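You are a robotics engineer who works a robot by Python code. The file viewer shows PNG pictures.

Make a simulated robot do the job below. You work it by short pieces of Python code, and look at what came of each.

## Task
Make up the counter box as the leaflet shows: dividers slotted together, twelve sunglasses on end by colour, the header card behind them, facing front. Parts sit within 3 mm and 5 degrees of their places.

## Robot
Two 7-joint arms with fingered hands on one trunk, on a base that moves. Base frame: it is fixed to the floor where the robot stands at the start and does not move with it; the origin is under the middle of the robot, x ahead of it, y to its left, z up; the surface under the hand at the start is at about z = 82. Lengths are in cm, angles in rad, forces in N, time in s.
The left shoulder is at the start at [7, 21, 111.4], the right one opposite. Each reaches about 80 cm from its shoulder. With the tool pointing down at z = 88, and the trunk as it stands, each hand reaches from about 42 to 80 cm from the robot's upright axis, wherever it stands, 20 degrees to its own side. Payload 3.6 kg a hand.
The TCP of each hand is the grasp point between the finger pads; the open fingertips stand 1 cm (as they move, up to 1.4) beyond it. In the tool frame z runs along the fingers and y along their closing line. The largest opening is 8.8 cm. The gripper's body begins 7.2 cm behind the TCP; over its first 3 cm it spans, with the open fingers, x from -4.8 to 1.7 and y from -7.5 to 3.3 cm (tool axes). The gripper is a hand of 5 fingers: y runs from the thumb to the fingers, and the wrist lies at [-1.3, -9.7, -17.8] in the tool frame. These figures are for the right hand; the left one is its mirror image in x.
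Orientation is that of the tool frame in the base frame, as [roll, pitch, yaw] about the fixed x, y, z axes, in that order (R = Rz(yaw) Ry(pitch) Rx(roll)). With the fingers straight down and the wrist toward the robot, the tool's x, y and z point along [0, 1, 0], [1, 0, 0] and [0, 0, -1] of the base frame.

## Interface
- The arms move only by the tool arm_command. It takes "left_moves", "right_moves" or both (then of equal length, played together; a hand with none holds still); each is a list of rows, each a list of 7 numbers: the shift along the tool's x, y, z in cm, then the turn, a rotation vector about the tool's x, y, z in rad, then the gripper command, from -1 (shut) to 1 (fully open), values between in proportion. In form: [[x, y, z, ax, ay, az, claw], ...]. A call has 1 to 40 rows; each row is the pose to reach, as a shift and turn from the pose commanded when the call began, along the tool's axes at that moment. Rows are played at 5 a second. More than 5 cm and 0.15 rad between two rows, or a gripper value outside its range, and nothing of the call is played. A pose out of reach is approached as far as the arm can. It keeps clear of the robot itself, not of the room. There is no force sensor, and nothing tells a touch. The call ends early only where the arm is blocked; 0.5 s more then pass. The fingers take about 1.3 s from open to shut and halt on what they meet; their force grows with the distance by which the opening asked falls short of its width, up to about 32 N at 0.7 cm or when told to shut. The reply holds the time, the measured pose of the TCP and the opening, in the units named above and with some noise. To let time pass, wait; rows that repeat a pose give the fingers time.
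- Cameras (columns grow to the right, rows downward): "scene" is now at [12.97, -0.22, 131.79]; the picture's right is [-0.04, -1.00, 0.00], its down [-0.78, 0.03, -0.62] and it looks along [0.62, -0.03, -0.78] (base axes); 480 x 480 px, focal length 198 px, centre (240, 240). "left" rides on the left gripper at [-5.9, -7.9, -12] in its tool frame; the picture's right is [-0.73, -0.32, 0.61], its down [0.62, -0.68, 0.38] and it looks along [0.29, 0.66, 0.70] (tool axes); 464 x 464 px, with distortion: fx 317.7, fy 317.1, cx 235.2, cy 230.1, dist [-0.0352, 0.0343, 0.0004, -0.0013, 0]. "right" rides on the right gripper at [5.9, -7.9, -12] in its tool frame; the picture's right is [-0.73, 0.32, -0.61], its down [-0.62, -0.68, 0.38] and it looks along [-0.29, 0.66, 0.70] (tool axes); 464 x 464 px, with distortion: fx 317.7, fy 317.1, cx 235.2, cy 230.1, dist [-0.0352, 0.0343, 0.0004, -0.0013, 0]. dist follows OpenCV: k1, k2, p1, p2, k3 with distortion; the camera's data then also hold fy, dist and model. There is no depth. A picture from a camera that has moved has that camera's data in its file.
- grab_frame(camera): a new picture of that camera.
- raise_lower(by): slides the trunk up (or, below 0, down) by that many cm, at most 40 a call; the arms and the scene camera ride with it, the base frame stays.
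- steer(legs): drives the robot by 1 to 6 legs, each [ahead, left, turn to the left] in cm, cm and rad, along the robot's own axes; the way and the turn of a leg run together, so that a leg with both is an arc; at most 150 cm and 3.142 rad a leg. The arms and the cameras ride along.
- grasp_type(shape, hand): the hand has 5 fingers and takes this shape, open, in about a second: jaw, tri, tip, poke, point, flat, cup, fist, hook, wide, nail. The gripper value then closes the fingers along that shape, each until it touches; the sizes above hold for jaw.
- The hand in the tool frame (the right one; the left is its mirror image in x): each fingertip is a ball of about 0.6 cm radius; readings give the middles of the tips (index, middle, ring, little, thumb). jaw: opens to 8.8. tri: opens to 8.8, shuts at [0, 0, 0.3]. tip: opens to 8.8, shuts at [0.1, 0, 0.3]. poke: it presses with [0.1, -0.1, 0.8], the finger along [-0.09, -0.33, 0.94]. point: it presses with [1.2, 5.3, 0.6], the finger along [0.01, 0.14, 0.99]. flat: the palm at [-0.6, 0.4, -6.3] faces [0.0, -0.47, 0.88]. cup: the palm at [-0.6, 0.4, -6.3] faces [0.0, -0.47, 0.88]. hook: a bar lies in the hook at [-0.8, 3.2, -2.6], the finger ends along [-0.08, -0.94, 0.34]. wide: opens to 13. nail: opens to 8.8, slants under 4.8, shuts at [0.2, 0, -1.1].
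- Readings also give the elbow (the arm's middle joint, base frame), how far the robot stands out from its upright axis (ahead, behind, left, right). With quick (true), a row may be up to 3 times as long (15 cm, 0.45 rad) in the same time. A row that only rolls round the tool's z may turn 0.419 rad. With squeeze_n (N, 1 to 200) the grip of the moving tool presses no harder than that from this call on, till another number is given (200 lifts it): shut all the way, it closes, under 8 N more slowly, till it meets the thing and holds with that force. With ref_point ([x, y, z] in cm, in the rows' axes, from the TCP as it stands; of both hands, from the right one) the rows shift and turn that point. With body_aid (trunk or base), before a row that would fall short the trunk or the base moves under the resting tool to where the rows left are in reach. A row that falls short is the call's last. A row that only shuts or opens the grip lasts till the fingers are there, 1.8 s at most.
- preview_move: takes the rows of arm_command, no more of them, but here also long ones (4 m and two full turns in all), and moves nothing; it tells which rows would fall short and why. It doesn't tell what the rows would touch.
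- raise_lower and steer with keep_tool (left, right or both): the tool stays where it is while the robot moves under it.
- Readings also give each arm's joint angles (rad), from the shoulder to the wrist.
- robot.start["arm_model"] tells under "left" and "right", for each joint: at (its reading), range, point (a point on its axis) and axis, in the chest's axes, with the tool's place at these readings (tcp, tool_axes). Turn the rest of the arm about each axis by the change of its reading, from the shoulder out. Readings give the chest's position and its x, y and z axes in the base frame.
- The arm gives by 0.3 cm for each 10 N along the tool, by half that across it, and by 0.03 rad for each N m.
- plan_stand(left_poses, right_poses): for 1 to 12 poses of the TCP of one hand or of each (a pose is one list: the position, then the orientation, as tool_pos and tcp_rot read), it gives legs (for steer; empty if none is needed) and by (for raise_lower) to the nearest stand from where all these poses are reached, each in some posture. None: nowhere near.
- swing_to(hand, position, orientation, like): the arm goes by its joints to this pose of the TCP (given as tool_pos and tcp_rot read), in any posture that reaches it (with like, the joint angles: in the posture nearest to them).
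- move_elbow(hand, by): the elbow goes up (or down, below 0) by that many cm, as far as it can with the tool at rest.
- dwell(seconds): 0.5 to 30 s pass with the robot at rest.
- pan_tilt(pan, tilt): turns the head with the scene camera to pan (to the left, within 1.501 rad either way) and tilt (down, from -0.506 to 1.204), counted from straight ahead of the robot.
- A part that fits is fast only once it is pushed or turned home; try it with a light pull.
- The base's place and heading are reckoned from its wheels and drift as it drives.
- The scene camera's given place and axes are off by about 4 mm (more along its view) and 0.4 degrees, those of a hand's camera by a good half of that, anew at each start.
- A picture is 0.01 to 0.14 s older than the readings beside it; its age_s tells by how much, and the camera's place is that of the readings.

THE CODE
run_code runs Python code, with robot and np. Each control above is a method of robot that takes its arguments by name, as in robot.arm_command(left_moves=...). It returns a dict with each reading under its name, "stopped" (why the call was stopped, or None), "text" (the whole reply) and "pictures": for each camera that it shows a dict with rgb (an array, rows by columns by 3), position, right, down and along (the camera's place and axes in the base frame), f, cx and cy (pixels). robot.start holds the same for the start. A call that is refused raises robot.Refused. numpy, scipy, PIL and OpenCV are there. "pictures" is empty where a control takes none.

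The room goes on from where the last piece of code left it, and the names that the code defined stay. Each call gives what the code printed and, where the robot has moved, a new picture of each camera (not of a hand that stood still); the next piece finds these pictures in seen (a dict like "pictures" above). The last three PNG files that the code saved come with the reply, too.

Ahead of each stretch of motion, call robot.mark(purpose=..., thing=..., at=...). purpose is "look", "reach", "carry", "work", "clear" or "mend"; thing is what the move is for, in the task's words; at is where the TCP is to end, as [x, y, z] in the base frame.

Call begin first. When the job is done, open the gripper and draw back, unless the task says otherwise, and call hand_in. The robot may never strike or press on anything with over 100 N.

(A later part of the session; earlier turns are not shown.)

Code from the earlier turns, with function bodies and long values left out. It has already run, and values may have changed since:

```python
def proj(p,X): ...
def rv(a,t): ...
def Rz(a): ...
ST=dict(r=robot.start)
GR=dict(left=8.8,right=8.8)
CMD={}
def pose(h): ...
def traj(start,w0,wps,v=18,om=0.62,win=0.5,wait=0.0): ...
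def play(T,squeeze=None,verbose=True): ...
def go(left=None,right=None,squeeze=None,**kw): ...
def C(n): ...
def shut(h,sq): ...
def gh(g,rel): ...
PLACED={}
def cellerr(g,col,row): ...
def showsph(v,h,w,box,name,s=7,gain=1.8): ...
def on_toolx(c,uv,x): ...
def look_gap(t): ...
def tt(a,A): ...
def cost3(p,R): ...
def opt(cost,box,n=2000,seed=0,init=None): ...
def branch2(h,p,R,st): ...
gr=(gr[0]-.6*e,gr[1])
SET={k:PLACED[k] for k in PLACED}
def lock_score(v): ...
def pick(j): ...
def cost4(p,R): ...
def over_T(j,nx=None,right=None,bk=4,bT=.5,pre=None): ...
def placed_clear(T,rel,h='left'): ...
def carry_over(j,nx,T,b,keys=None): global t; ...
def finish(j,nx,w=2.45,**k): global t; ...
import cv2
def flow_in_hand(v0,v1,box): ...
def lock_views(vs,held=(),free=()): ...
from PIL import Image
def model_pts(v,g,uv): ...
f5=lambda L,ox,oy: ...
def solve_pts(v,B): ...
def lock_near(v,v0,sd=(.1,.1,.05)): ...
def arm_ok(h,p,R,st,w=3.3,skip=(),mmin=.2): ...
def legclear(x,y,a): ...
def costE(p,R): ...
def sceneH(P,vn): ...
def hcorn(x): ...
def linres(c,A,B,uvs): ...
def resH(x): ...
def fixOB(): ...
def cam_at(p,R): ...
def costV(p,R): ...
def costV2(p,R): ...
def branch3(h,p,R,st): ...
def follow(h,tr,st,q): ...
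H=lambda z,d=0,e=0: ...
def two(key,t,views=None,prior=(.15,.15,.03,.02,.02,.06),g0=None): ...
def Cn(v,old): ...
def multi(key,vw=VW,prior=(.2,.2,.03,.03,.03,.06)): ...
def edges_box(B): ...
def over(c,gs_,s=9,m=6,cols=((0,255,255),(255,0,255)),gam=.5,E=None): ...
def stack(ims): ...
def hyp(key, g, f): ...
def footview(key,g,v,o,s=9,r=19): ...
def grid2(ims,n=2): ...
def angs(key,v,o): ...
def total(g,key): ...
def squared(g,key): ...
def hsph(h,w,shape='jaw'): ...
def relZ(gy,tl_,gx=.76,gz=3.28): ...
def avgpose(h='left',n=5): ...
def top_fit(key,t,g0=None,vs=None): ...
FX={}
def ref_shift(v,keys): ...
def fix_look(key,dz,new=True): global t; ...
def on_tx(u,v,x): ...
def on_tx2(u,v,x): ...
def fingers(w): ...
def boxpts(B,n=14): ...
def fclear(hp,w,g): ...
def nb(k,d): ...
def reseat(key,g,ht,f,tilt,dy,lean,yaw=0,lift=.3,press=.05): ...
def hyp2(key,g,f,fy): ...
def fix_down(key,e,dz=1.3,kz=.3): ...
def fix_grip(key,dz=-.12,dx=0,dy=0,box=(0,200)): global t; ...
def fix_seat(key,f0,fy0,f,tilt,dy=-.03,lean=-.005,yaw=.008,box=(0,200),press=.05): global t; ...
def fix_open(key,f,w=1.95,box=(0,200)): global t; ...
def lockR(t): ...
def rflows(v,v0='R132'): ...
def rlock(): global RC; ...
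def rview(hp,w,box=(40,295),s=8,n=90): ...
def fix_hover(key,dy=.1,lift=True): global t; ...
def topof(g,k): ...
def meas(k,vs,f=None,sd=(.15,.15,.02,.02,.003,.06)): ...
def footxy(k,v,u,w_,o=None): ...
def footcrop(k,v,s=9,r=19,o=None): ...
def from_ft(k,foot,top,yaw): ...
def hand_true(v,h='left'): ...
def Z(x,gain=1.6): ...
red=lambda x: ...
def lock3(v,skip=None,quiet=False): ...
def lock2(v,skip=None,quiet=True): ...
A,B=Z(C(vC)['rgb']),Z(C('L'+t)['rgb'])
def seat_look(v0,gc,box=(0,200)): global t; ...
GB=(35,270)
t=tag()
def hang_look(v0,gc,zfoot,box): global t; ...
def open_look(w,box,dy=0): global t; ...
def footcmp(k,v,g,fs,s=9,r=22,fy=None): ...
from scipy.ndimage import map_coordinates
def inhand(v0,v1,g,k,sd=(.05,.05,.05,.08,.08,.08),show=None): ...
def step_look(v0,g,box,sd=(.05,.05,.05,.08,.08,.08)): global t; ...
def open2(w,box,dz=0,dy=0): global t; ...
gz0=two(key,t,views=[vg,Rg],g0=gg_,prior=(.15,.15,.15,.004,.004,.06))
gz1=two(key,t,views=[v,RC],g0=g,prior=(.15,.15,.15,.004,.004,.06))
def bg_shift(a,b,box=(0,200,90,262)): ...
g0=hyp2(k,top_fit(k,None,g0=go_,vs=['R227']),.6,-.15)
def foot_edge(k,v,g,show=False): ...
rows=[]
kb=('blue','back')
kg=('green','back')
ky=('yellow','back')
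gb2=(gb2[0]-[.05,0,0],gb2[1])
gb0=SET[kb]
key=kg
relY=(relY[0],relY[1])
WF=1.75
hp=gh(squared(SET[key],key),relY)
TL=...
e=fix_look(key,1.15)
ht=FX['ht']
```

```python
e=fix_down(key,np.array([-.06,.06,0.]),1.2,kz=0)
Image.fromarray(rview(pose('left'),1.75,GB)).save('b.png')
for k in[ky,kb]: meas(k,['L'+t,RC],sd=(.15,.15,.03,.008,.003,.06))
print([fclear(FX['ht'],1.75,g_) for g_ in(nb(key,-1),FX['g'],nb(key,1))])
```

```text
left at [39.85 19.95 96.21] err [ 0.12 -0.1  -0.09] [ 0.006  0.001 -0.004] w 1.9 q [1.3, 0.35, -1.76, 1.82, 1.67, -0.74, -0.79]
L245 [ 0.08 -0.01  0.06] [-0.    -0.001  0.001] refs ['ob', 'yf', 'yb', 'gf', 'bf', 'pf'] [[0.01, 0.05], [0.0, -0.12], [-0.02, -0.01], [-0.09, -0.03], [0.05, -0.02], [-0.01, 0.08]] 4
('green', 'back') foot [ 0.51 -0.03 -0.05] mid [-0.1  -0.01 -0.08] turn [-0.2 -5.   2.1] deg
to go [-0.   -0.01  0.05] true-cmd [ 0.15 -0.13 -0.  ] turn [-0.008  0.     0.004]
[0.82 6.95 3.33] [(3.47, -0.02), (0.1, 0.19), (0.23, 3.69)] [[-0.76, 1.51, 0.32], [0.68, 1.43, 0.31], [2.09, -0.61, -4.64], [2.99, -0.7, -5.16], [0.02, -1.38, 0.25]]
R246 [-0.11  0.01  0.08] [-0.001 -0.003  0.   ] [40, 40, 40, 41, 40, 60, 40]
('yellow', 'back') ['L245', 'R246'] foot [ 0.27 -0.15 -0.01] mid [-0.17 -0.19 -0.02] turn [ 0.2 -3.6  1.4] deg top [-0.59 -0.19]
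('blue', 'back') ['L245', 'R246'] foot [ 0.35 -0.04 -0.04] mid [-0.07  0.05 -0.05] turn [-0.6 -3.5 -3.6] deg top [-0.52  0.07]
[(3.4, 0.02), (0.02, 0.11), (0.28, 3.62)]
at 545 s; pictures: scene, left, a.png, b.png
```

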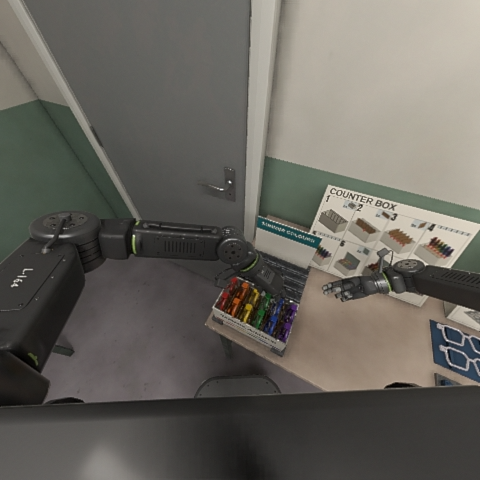

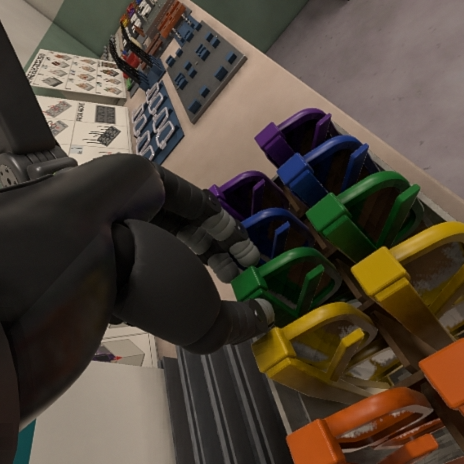

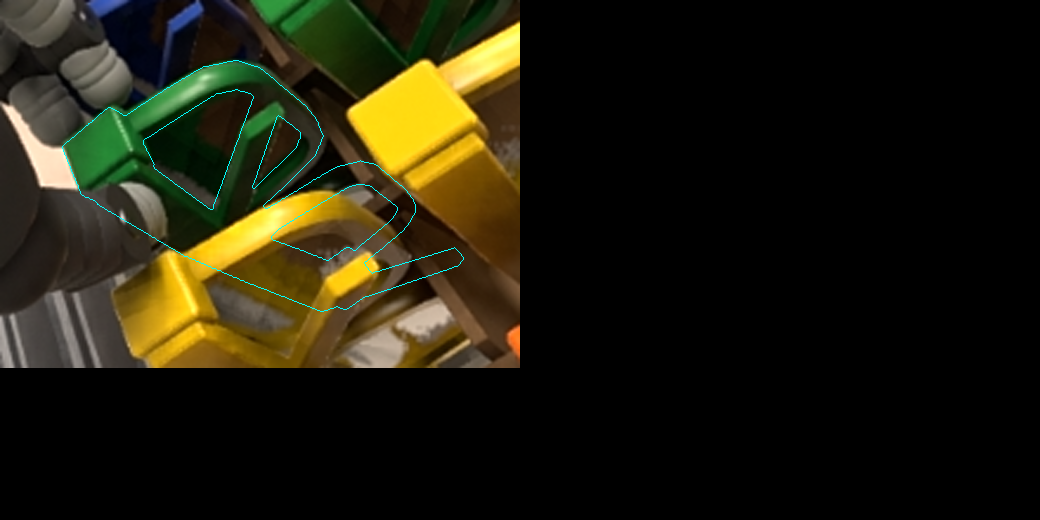

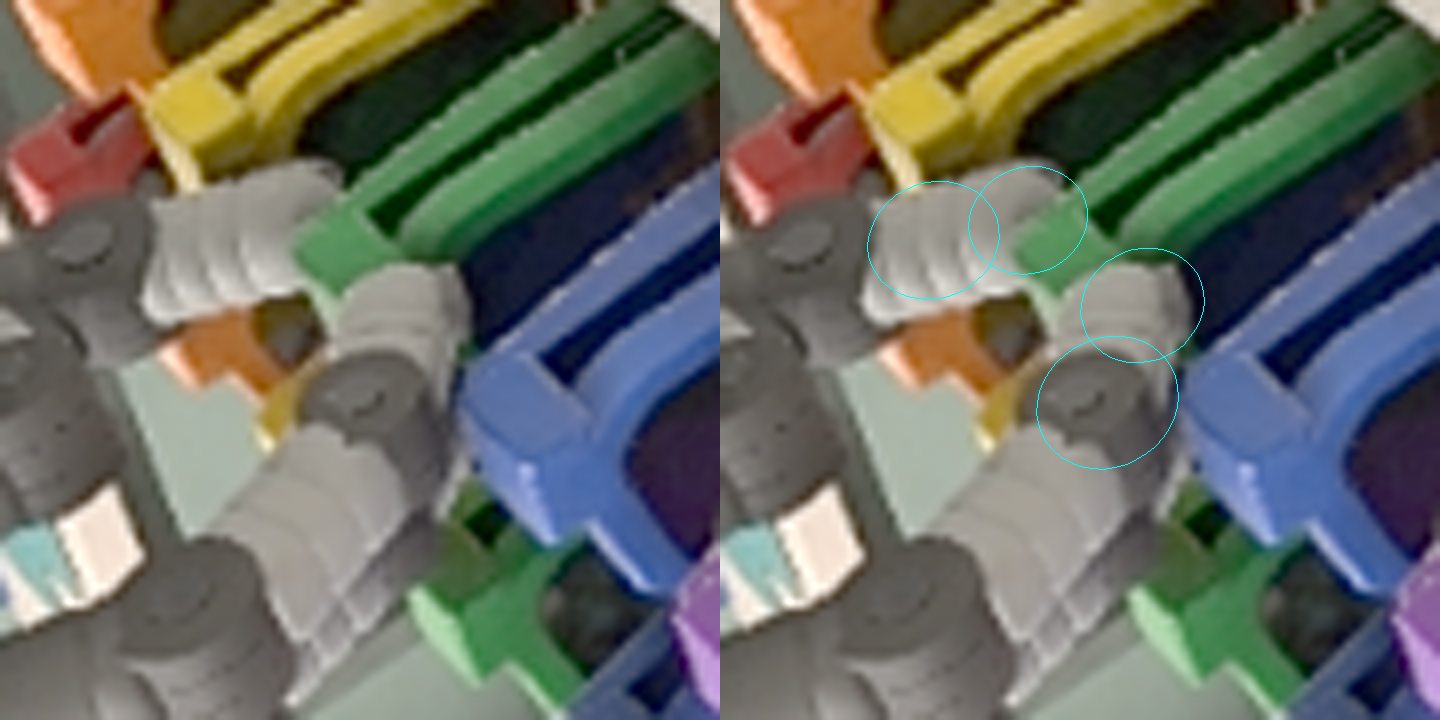

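```python
vo='L'+t;go_=hyp2(key,FX['g'],.56,-.03);print(cellerr(go_,*key),topof(go_,key))
shut('left',5)
v,g=step_look(vo,go_,GB,(.15,.15,.15,.08,.08,.08));gbl=meas(kb,[v,RC],sd=(.25,.25,.03,.01,.005,.06))
if abs(topof(g,key)[1])<.2 and topof(gbl,kb)[1]<.2:
    p0,R0=CMD['left'];R1=rv([1,0,0],.03)@rv([0,1,0],.086)@R0;dy=float(.12-topof(g,key)[1])
    go(left=[dict(p=p0+[.1,dy*.3,.55],R=R0,v=2),dict(p=p0+[.24,dy,.55],R=R1,v=1.5,om=.14)],win=.2)
    vg,gg_,Rg=v,g,RC;v,g=step_look(v,g,GB)
```

```text
foot [ 0.56 -0.03 -0.05] mid [-0.07 -0.01 -0.08] turn [-0.2 -5.2  2.1] deg [-0.69  0.04 -0.01]
left at [39.84 19.95 96.2 ] err [ 0.11 -0.1  -0.1 ] [ 0.006  0.001 -0.004] w 1.43 q [1.3, 0.35, -1.76, 1.82, 1.67, -0.74, -0.79]
L247 [ 0.06 -0.01  0.01] [-0.    -0.001  0.   ] refs ['ob', 'yf', 'yb', 'gf', 'bf', 'pf'] [[0.01, 0.04], [-0.01, -0.12], [-0.0, -0.02], [-0.1, -0.02], [0.03, -0.01], [-0.01, 0.09]] 5
L245 L247 n 80 of 97 lowest -1.1 shift [ 0.04 -0.01  0.04] turn [-0.55 -0.05  0.8 ] sd [0.09 0.22 0.26] med 0.13
diff foot [ 0.57 -0.17 -0.07] mid [-0.06 -0.1  -0.1 ] turn [-0.8 -5.2  2.9] deg [-0.68  0.03 -0.02] 6.1
R248 [-0.11  0.07  0.08] [-0.002 -0.001 -0.002] [70, 70, 70, 50, 70, 70, 70]
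fit  foot [ 0.56 -0.19 -0.07] mid [-0.07 -0.11 -0.1 ] turn [-0.7 -5.2  2.2] deg [-0.69  0.   -0.02] hand [39.86 19.92 96.25] [0.83 6.91 3.29] [[-0.69, 1.15, 0.28], [0.71, 1.17, 0.25]]
('blue', 'back') ['L247', 'R248'] foot [ 0.35 -0.05 -0.04] mid [-0.07  0.05 -0.05] turn [-0.7 -3.4 -4.1] deg top [-0.52  0.07]
left at [40.18 20.09 96.79] err [ 0.21 -0.05 -0.06] [-0.004 -0.    -0.001] w 1.43 q [1.31, 0.31, -1.74, 1.76, 1.76, -0.83, -0.8]
L249 [-0.04 -0.04 -0.03] [-0.    -0.001 -0.   ] refs ['ob', 'yf', 'yb', 'gf', 'bf', 'pf'] [[0.01, 0.03], [0.01, -0.13], [-0.0, 0.0], [-0.09, -0.02], [0.05, -0.03], [-0.02, 0.05]] 19
L247 L249 n 73 of 96 lowest -1.1 shift [-0.05  0.04  0.06] turn [-1.36 -2.09  0.69] sd [0.1  0.27 0.3 ] med 0.18
diff foot [ 0.08 -0.07  0.54] mid [-0.23  0.03  0.54] turn [-0.9 -2.5  3.9] deg [-0.5   0.19  0.58] 4.7
R250 [-0.12  0.05  0.1 ] [-0.001 -0.002 -0.   ] [46, 47, 46, 47, 47, 73, 47]
fit  foot [ 0.09 -0.1   0.54] mid [-0.22  0.    0.54] turn [-0.9 -2.5  2.8] deg [-0.51  0.15  0.59] hand [40.09 20.03 96.79] [0.78 6.85 3.34] [[-0.69, 1.15, 0.28], [0.71, 1.17, 0.25]]
at 548 s; pictures: scene, left, b.png, a.png
```

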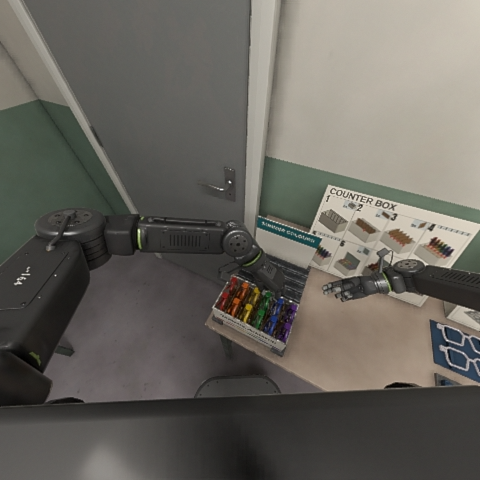

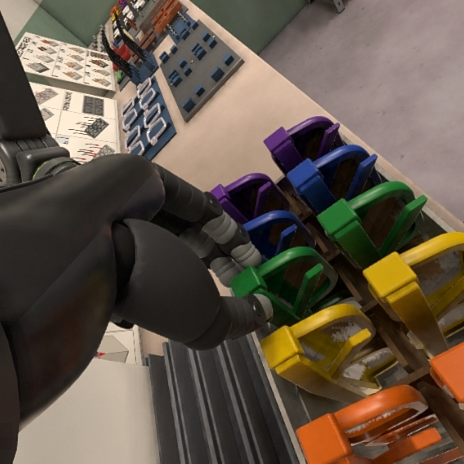

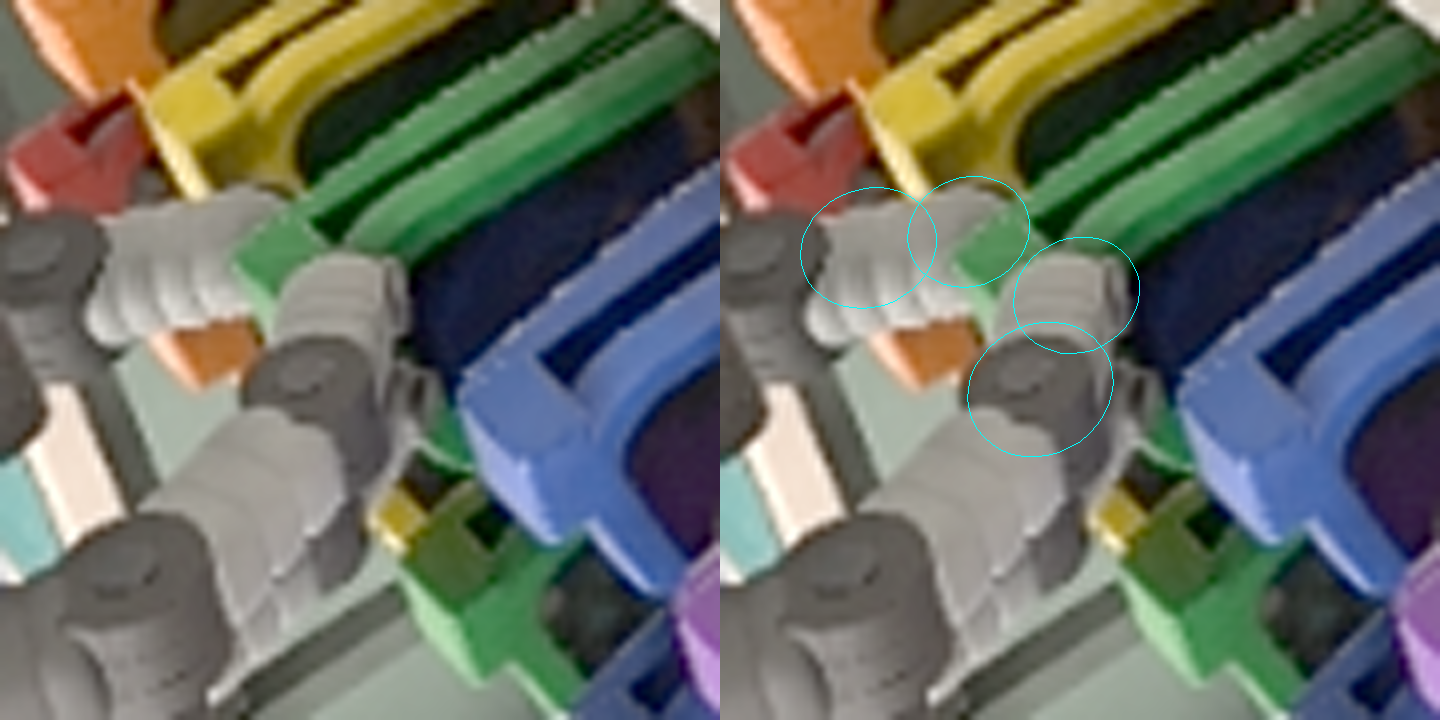

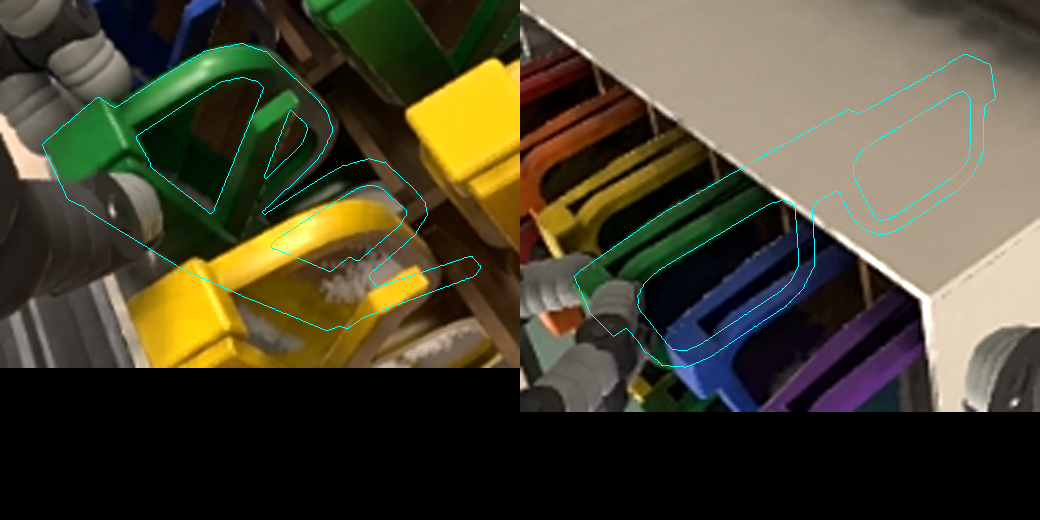

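```python
p0,R0=CMD['left'];R1=Rz(-.05)@R0
go(left=[dict(p=p0+[.08,.03,-.2],R=R1,v=1,om=.15),dict(p=p0+[.08,.03,-.7],R=R1,v=1)],win=.2)
v,g=step_look(v,g,GB);gbl=meas(kb,[v,RC],sd=(.25,.25,.03,.01,.005,.06))
for w_ in(1.3,1.8,1.9): print(w_,[fclear(FX['ht'],w_,g_) for g_ in(nb(key,-1),FX['g'],nb(key,1))])
```

```text
left at [40.25 19.96 96.32] err [ 0.2  -0.21  0.17] [-0.004  0.001  0.003] w 1.43 q [1.29, 0.3, -1.73, 1.73, 1.78, -0.86, -0.88]
L251 [ 0.19  0.1  -0.05] [ 0.001 -0.002  0.001] refs ['ob', 'yf', 'yb', 'gf', 'bf', 'pf'] [[-0.01, 0.05], [-0.0, -0.12], [0.01, -0.03], [-0.01, -0.01], [0.04, -0.04], [-0.0, 0.05]] 22
L249 L251 n 81 of 101 lowest 0.7 shift [ 0.    0.   -0.01] turn [-0.11  1.1   0.25] sd [0.1  0.21 0.27] med 0.1
diff foot [-0.14 -0.05  0.05] mid [-0.29  0.08  0.05] turn [-1.  -1.2  1.5] deg [-0.42  0.22  0.07] 2.2
R252 [-0.09  0.1   0.09] [-0.002 -0.001 -0.002] [53, 81, 81, 81, 81, 81, 81]
fit  foot [-0.17 -0.06  0.06] mid [-0.31  0.06  0.06] turn [-0.9 -1.2 -0.5] deg [-0.46  0.16  0.08] hand [40.16 20.05 96.3 ] [0.78 6.86 3.33] [[-0.69, 1.15, 0.28], [0.71, 1.17, 0.25]]
('blue', 'back') ['L251', 'R252'] foot [ 0.31 -0.04 -0.04] mid [-0.1   0.05 -0.06] turn [-0.6 -3.5 -3.2] deg top [-0.55  0.07]
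1.3 [(3.0, 0.1), (-0.17, -0.15), (0.38, 3.54)]
1.8 [(3.25, -0.08), (0.07, 0.09), (0.25, 3.79)]
1.9 [(3.29, -0.12), (0.12, 0.14), (0.23, 3.83)]
at 549 s; pictures: scene, left, b.png, a.png
```

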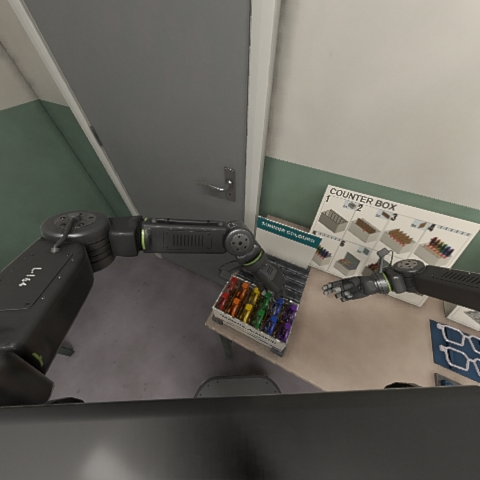

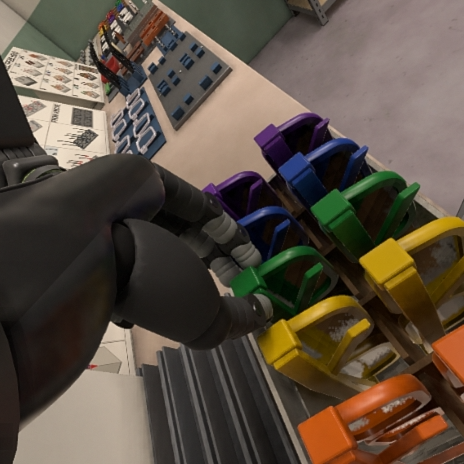

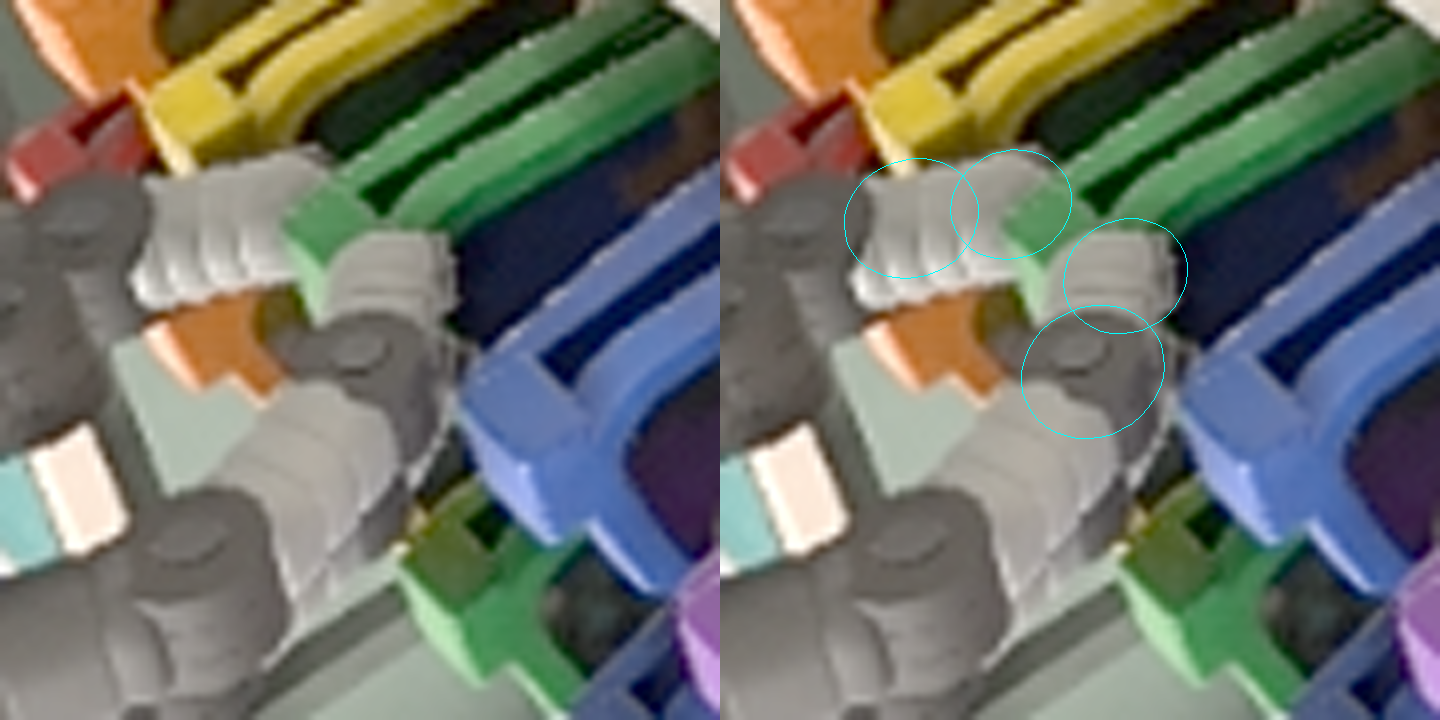

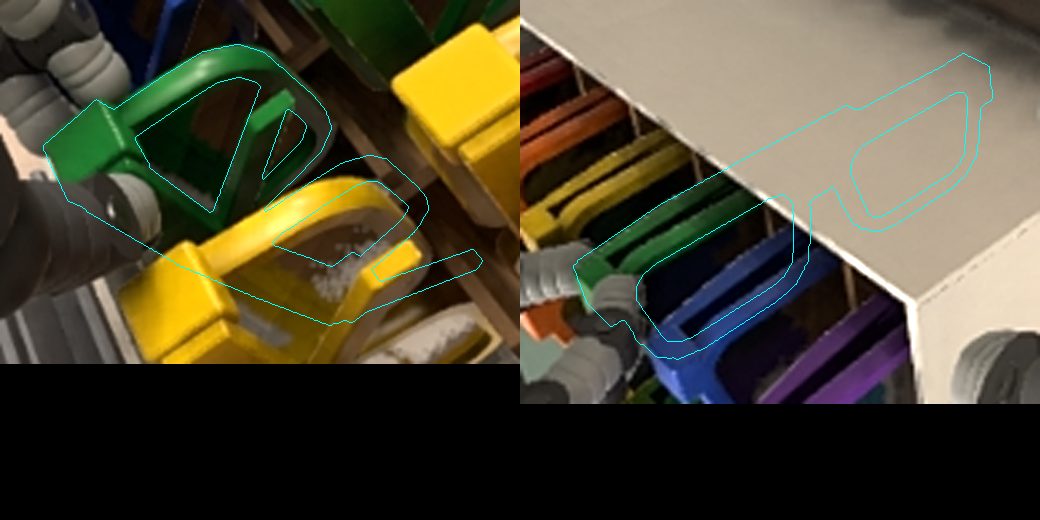

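```python
A,B=Z(C('L249')['rgb'],2.0),Z(C('L251')['rgb'],2.0);gr=lambda x:np.clip((x[...,1].astype(float)-x[...,0]*.6-x[...,2]*.4)*2.5,0,255).astype('uint8')
Image.fromarray(np.hstack([A,B])).save('a.png');Image.fromarray(np.dstack([gr(A),gr(B),gr(B)])).save('b.png')
gz0=two(key,t,views=[vg,Rg],g0=gg_,prior=(.15,.15,.15,.004,.004,.06));gz1=two(key,t,views=[v,RC],g0=g,prior=(.15,.15,.15,.004,.004,.06));print(topof(gz0,key),topof(gz1,key))
g0=top_fit(kg,None,g0=go_,vs=['R246'])
for r in['R248','R250','R252']: print(bg_shift('R246',r),end=' ');g_=inhand('R246',r,g0,kg,(.3,.1,.3,.01,.1,.01))
```

```text
Traceback (most recent call last):
  File "code355", line 1, in <module>
    A,B=Z(C('L249')['rgb'],2.0),Z(C('L251')['rgb'],2.0);gr=lambda x:np.clip((x[...,1].astype(float)-x[...,0]*.6-x[...,2]*.4)*2.5,0,255).astype('uint8')
        ~^^^^^^^^^^^^^^^^^^^^^^
  File "code303", line 3, in Z
    def Z(x,gain=1.6): return cv2.resize(np.clip((x[box[1]:box[3],box[0]:box[2]]/255.)**.8*255*gain,0,255).astype('uint8'),None,fx=s,fy=s,interpolation=cv2.INTER_CUBIC)
                              ~~~~~~~~~~^^^^^^^^^^^^^^^^^^^^^^^^^^^^^^^^^^^^^^^^^^^^^^^^^^^^^^^^^^^^^^^^^^^^^^^^^^^^^^^^^^^^^^^^^^^^^^^^^^^^^^^^^^^^^^^^^^^^^^^^^^^^^^^^
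cv2.error: OpenCV(4.12.0) :-1: error: (-5:Bad argument) in function 'resize'
> Overload resolution failed:
>  - Argument 'fx' can not be treated as a double
>  - Argument 'fx' can not be treated as a double
at 549 s; pictures: none, as the robot has not moved
```

```python
def Z(x,gain=1.6,box=(225,235,365,345),s=7): return cv2.resize(np.clip((x[box[1]:box[3],box[0]:box[2]]/255.)**.8*255*gain,0,255).astype('uint8'),None,fx=s,fy=s,interpolation=cv2.INTER_CUBIC)
A,B=Z(C('L249')['rgb'],2.0),Z(C('L251')['rgb'],2.0);gr=lambda x:np.clip((x[...,1].astype(float)-x[...,0]*.6-x[...,2]*.4)*2.5,0,255).astype('uint8')
Image.fromarray(np.hstack([A,B])).save('a.png');Image.fromarray(np.dstack([gr(A),gr(B),gr(B)])).save('b.png')
gz0=two(key,t,views=[vg,Rg],g0=gg_,prior=(.15,.15,.15,.004,.004,.06));gz1=two(key,t,views=[v,RC],g0=g,prior=(.15,.15,.15,.004,.004,.06));print(topof(gz0,key),topof(gz1,key))
g0=top_fit(kg,None,g0=go_,vs=['R246'])
for r in['R248','R250','R252']: print(bg_shift('R246',r),end=' ');g_=inhand('R246',r,g0,kg,(.3,.1,.3,.01,.1,.01))
```

```text
('green', 'back') foot [ 0.56 -0.19 -0.05] mid [-0.07 -0.11 -0.08] turn [-0.8 -5.2  2. ] deg total 5.6
('green', 'back') foot [-0.2  -0.02  0.15] mid [-0.34  0.11  0.15] turn [-1.  -1.2 -1.1] deg total 1.9
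[-0.7   0.01  0.  ] [-0.49  0.21  0.17]
[-0.01 -0.11] R246 R248 n 31 of 32 lowest 2.4 shift [ 0.   -0.02  0.01] turn [-0.02 -0.01 -0.03] sd [0.52 0.64 0.38] med 0.06
[-0.04 -0.01] R246 R250 n 29 of 32 lowest 2.4 shift [0.31 0.04 0.12] turn [-0.03  3.64  0.3 ] sd [0.56 0.83 0.43] med 0.22
[-0.04  0.01] R246 R252 n 31 of 32 lowest 2.4 shift [ 0.34 -0.04  0.15] turn [-0.16  3.82 -0.69] sd [0.55 0.71 0.39] med 0.09
at 549 s; pictures: a.png, b.png
```

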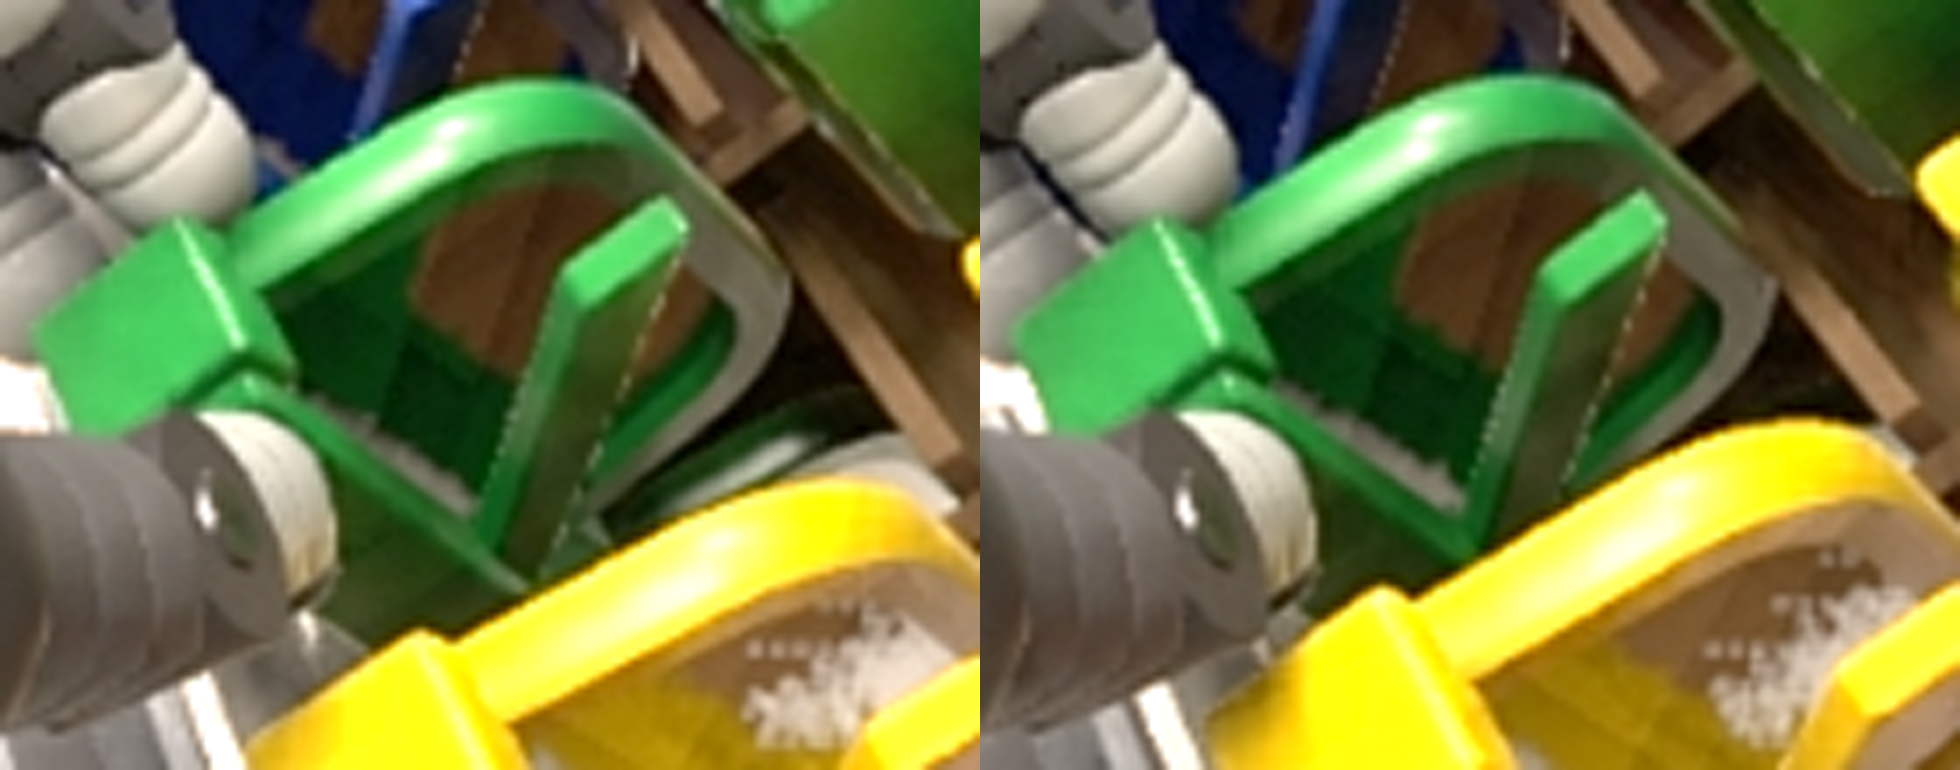

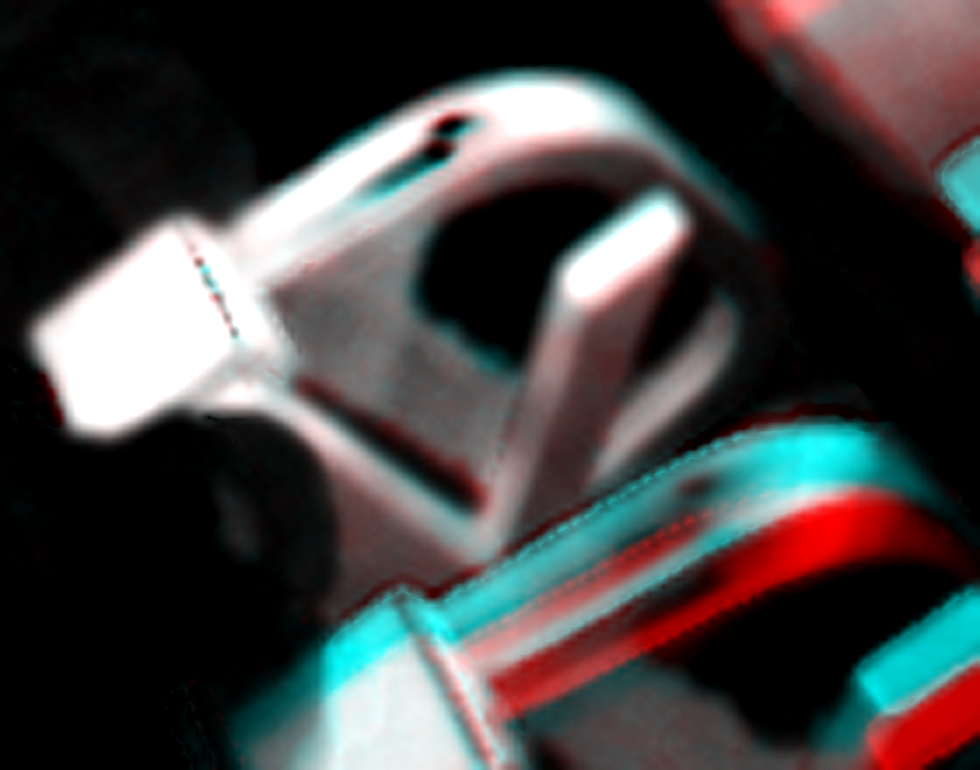

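```python
p0,R0=CMD['left'];R1=rv([0,1,0],.008)@R0
go(left=[dict(p=p0+[.1,-.02,.2],R=R0,v=1.2),dict(p=p0+[.24,-.04,.2],R=R1,v=1,om=.1),dict(p=p0+[.24,-.04,-.2],R=R1,v=.9)],win=.2)
v,g=step_look(v,g,GB);gbl=meas(kb,[v,RC],sd=(.25,.25,.03,.01,.005,.06))
gz1=two(key,t,views=[v,RC],g0=g,prior=(.15,.15,.15,.004,.004,.06));print(topof(gz1,key))
for w_ in(1.3,1.8,1.9): print(w_,[fclear(FX['ht'],w_,g_) for g_ in(nb(key,-1),FX['g'],nb(key,1))])
```

```text
left at [40.52 20.04 96.17] err [ 0.23 -0.09  0.22] [ 0.005 -0.002  0.002] w 1.37 q [1.29, 0.29, -1.73, 1.71, 1.79, -0.87, -0.88]
L253 [-0.05  0.09 -0.06] [ 0.    -0.001  0.   ] refs ['ob', 'yb', 'yf', 'gf', 'bf', 'pf'] [[-0.02, 0.04], [0.01, -0.01], [0.02, -0.12], [-0.02, -0.01], [0.04, -0.03], [-0.01, 0.05]] 24
L251 L253 n 73 of 92 lowest 0.7 shift [ 0.03 -0.01  0.09] turn [-1.89  0.66 -0.71] sd [0.11 0.21 0.26] med 0.17
diff foot [-0.1  -0.38  0.01] mid [-0.12 -0.1   0.01] turn [-2.3 -0.2  0.9] deg [-0.14  0.2   0.02] 2.5
R254 [-0.09  0.1   0.09] [-0.002 -0.001 -0.002] [88, 87, 88, 88, 87, 87, 87]
fit  foot [-0.14 -0.39  0.03] mid [-0.16 -0.11  0.02] turn [-2.3 -0.1 -1.1] deg [-0.18  0.14  0.04] hand [40.41 20.03 96.15] [0.78 6.77 3.3 ] [[-0.69, 1.15, 0.28], [0.71, 1.17, 0.25]]
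('blue', 'back') ['L253', 'R254'] foot [ 0.24  0.03 -0.03] mid [-0.18  0.11 -0.05] turn [-0.5 -3.4 -3.7] deg top [-0.63  0.12]
('green', 'back') foot [-0.18 -0.32  0.16] mid [-0.19 -0.03  0.15] turn [-2.3 -0.1 -2.1] deg total 3.2
[-0.22  0.21  0.17]
1.3 [(3.02, 0.04), (-0.18, -0.14), (0.29, 3.5)]
1.8 [(3.27, -0.13), (0.06, 0.1), (0.15, 3.75)]
1.9 [(3.32, -0.16), (0.11, 0.15), (0.12, 3.79)]
at 550 s; pictures: scene, b.png, a.png
```

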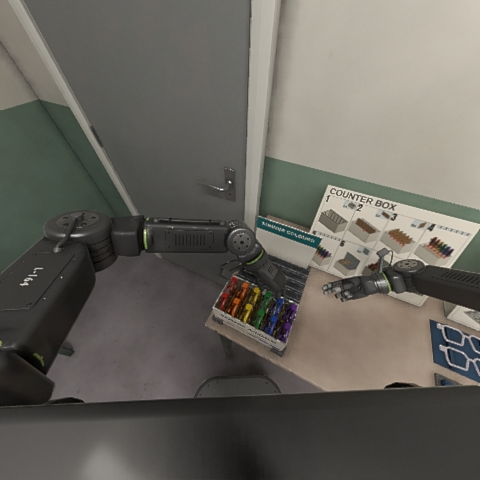

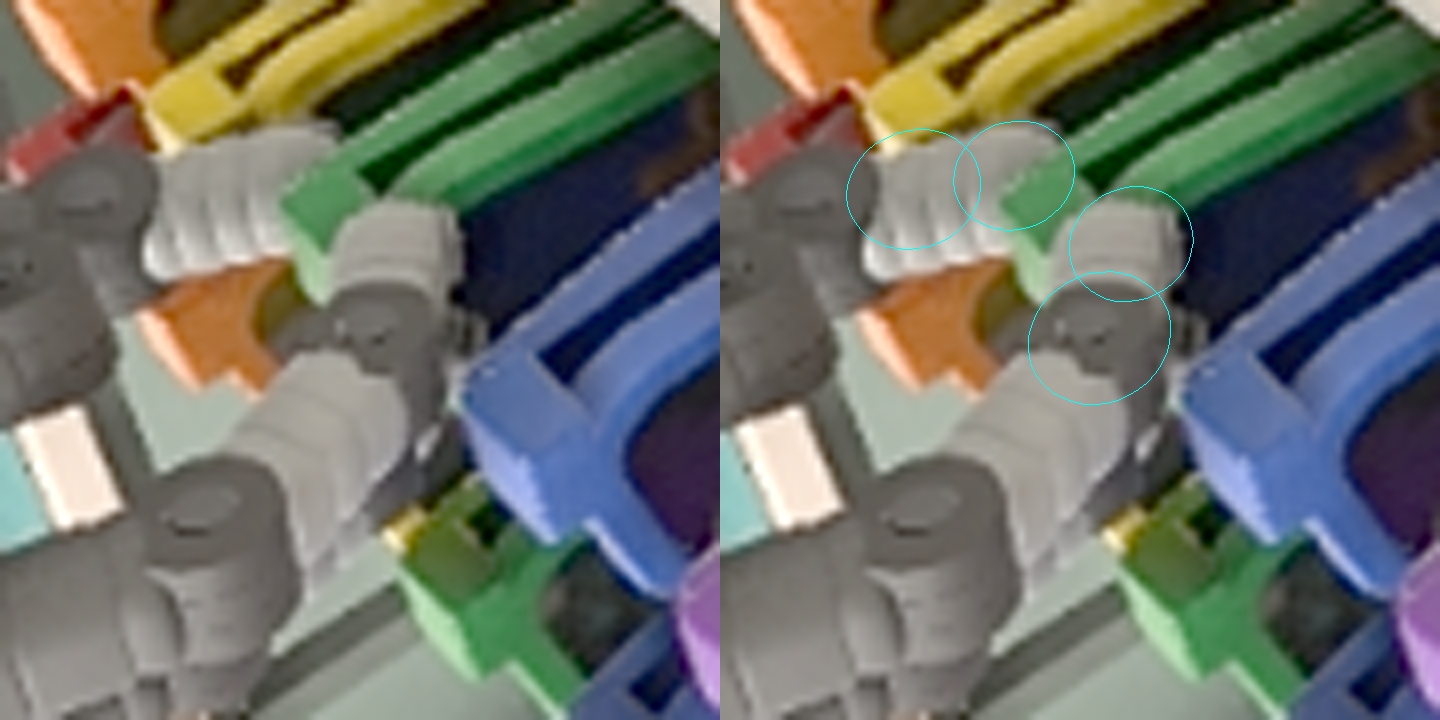

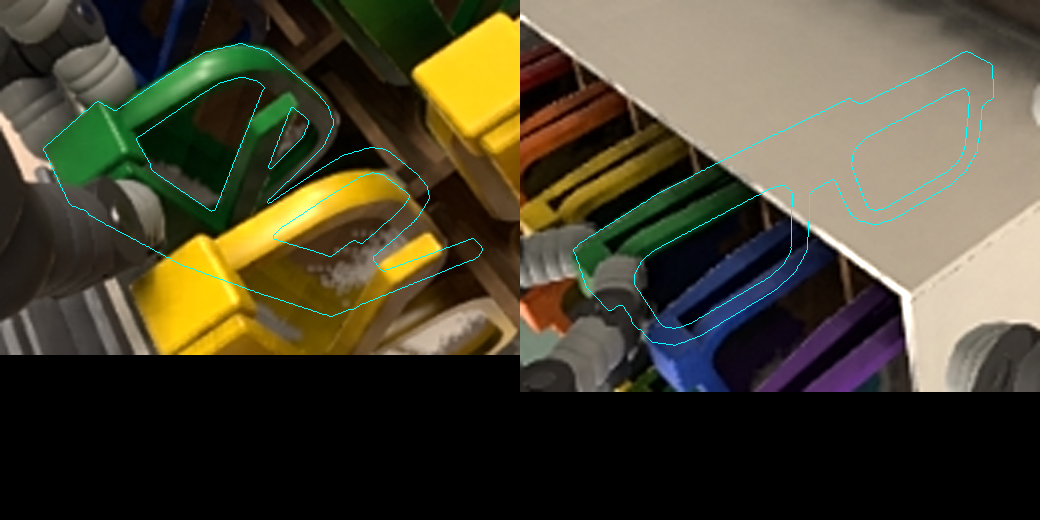

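```python
c=C('R246');g0=top_fit(kg,None,g0=go_,vs=['L245','R246'])
for nm,pt in[('back left',[1.31,6.94,4.1]),('back right',[0,6.94,4.1])]:
    X0=g0[0]+g0[1]@pt;q=proj(c,X0[None])[0];print(nm,q.round(2),[(proj(c,(X0+d*.1)[None])[0]-q).round(2) for d in np.eye(3)])
ims=[]
for r in('R246','R248','R250','R252','R254','R241'):
    x=C(r)['rgb'][285:315,62:92].astype(float);b=cv2.resize(np.clip((x/255)**.55*330,0,255).astype(np.uint8),None,fx=16,fy=16,interpolation=cv2.INTER_CUBIC)
    for u in range(62,92,2):
        for w_ in range(286,315,2): cv2.circle(b,(int((u-62+.5)*16),int((w_-285+.5)*16)),2 if u%10==0 and w_%10==0 else 1,(255,0,255) if u%10==0 or w_%10==0 else (0,0,0),-1)
    cv2.putText(b,r,(3,14),0,.5,(255,255,255),1);ims.append(b)
Image.fromarray(grid2(ims,3)).save('a.png')
```

```text
back left [ 71.87 299.2 ] [array([-0.28, -0.84]), array([-0.56, -0.53]), array([-1.11,  0.61])]
back right [ 79.28 306.1 ] [array([-0.27, -0.84]), array([-0.59, -0.56]), array([-1.12,  0.64])]
at 550 s; pictures: a.png
```

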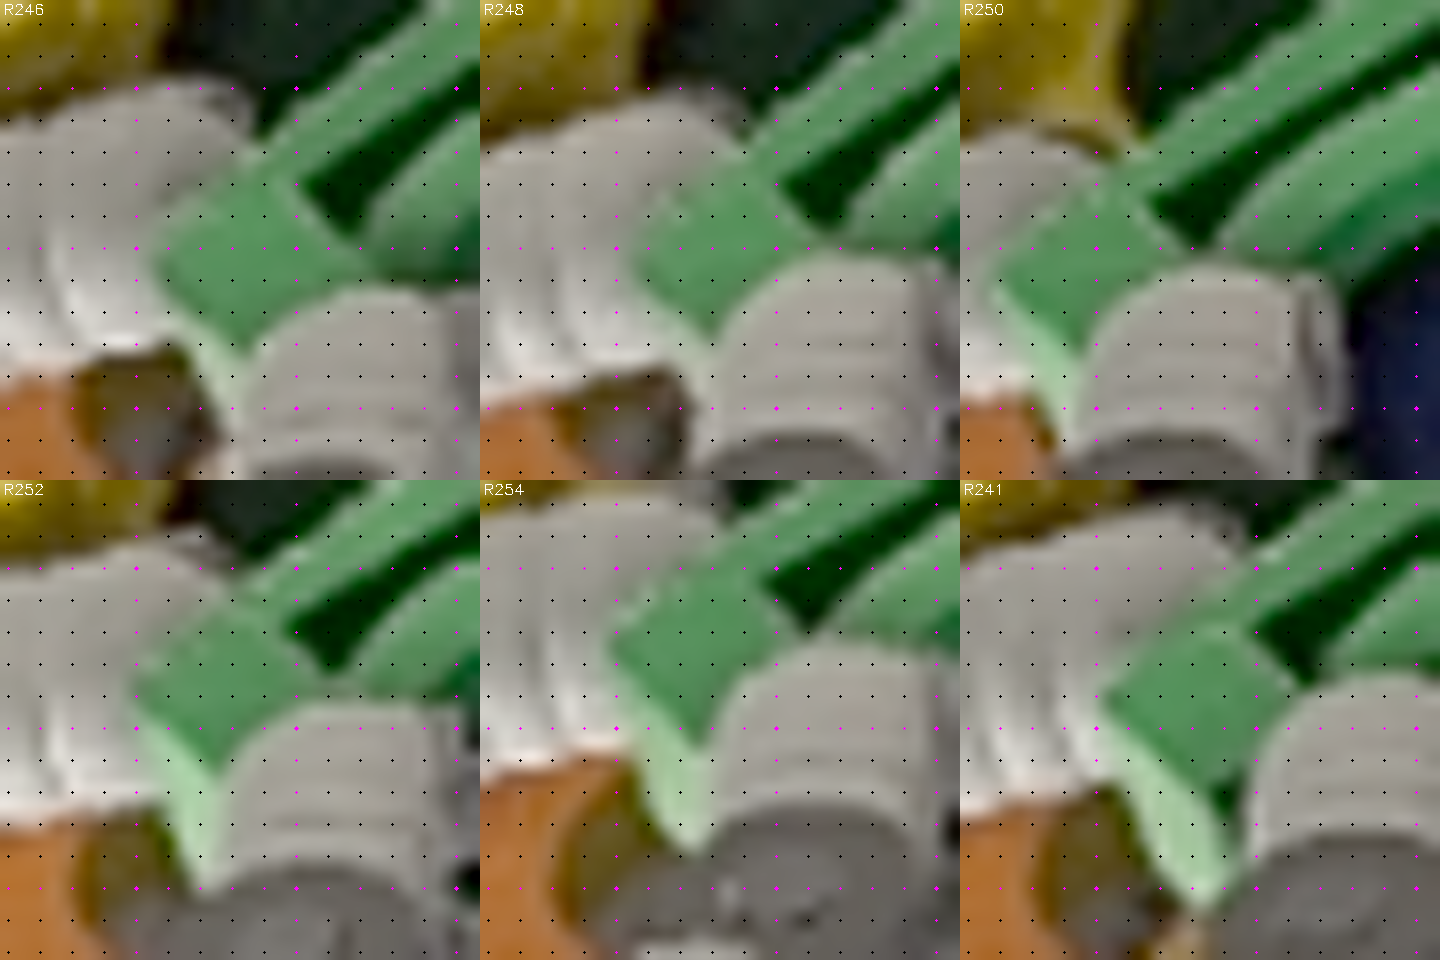

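```python
p0,R0=CMD['left'];R1=rv([1,0,0],-.012)@rv([0,1,0],.008)@R0
go(left=[dict(p=p0+[0,0,.6],R=R0,v=1.5),dict(p=p0+[-.17,-.03,.6],R=R1,v=1,om=.1)],win=.2)
v,g=step_look(v,g,GB);gbl=meas(kb,[v,RC],sd=(.25,.25,.03,.01,.005,.06))
for w_ in(1.3,1.8,1.9): print(w_,[fclear(FX['ht'],w_,g_) for g_ in(nb(key,-1),FX['g'],nb(key,1))])
g_=inhand('L249',v,hyp2(key,top_fit(key,None,g0=(gg_[0]+[0,0,.6],gg_[1]),vs=['L249']),.08,-.08),key);print(cellerr(g_,*key),topof(g_,key))
```

```text
left at [40.09 19.98 96.48] err [-0.03 -0.12 -0.07] [-0.002  0.002  0.001] w 1.35 q [1.29, 0.3, -1.72, 1.72, 1.8, -0.88, -0.89]
L255 [ 0.01  0.13 -0.04] [ 0.    -0.001  0.   ] refs ['ob', 'yb', 'yf', 'gf', 'bf', 'pf'] [[-0.03, 0.05], [0.02, -0.01], [-0.01, -0.13], [-0.03, -0.01], [0.05, -0.03], [0.0, 0.07]] 19
L253 L255 n 73 of 87 lowest 1.0 shift [-0.02  0.03 -0.07] turn [ 0.6  -1.65  0.13] sd [0.16 0.21 0.27] med 0.14
diff foot [-0.09 -0.53  0.28] mid [-0.26 -0.19  0.27] turn [-2.8 -1.4  0.9] deg [-0.43  0.17  0.32] 3.3
R256 [-0.1   0.03  0.11] [-0.001 -0.001  0.003] [41, 41, 41, 40, 45, 48, 42]
fit  foot [-0.08 -0.59  0.29] mid [-0.25 -0.23  0.27] turn [-3.  -1.4  0.2] deg [-0.42  0.13  0.32] hand [40.16 19.97 96.51] [0.76 6.84 3.33] [[-0.69, 1.15, 0.28], [0.71, 1.17, 0.25]]
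('blue', 'back') ['L255', 'R256'] foot [ 0.3  -0.02 -0.03] mid [-0.11  0.06 -0.04] turn [-0.6 -3.4 -2.9] deg top [-0.56  0.1 ]
1.3 [(3.08, 0.29), (-0.16, -0.16), (0.51, 3.5)]
1.8 [(3.33, 0.09), (0.09, 0.08), (0.36, 3.74)]
1.9 [(3.38, 0.06), (0.14, 0.13), (0.34, 3.79)]
L249 L255 n 76 of 94 lowest 0.7 shift [ 0.02  0.01 -0.  ] turn [-0.81  0.42 -0.5 ] sd [0.1  0.22 0.27] med 0.09
foot [-0.16 -0.42  0.28] mid [-0.33 -0.18  0.27] turn [-2.  -1.4  0.5] deg [-0.5   0.08  0.31]
at 552 s; pictures: scene, left, b.png, a.png
```

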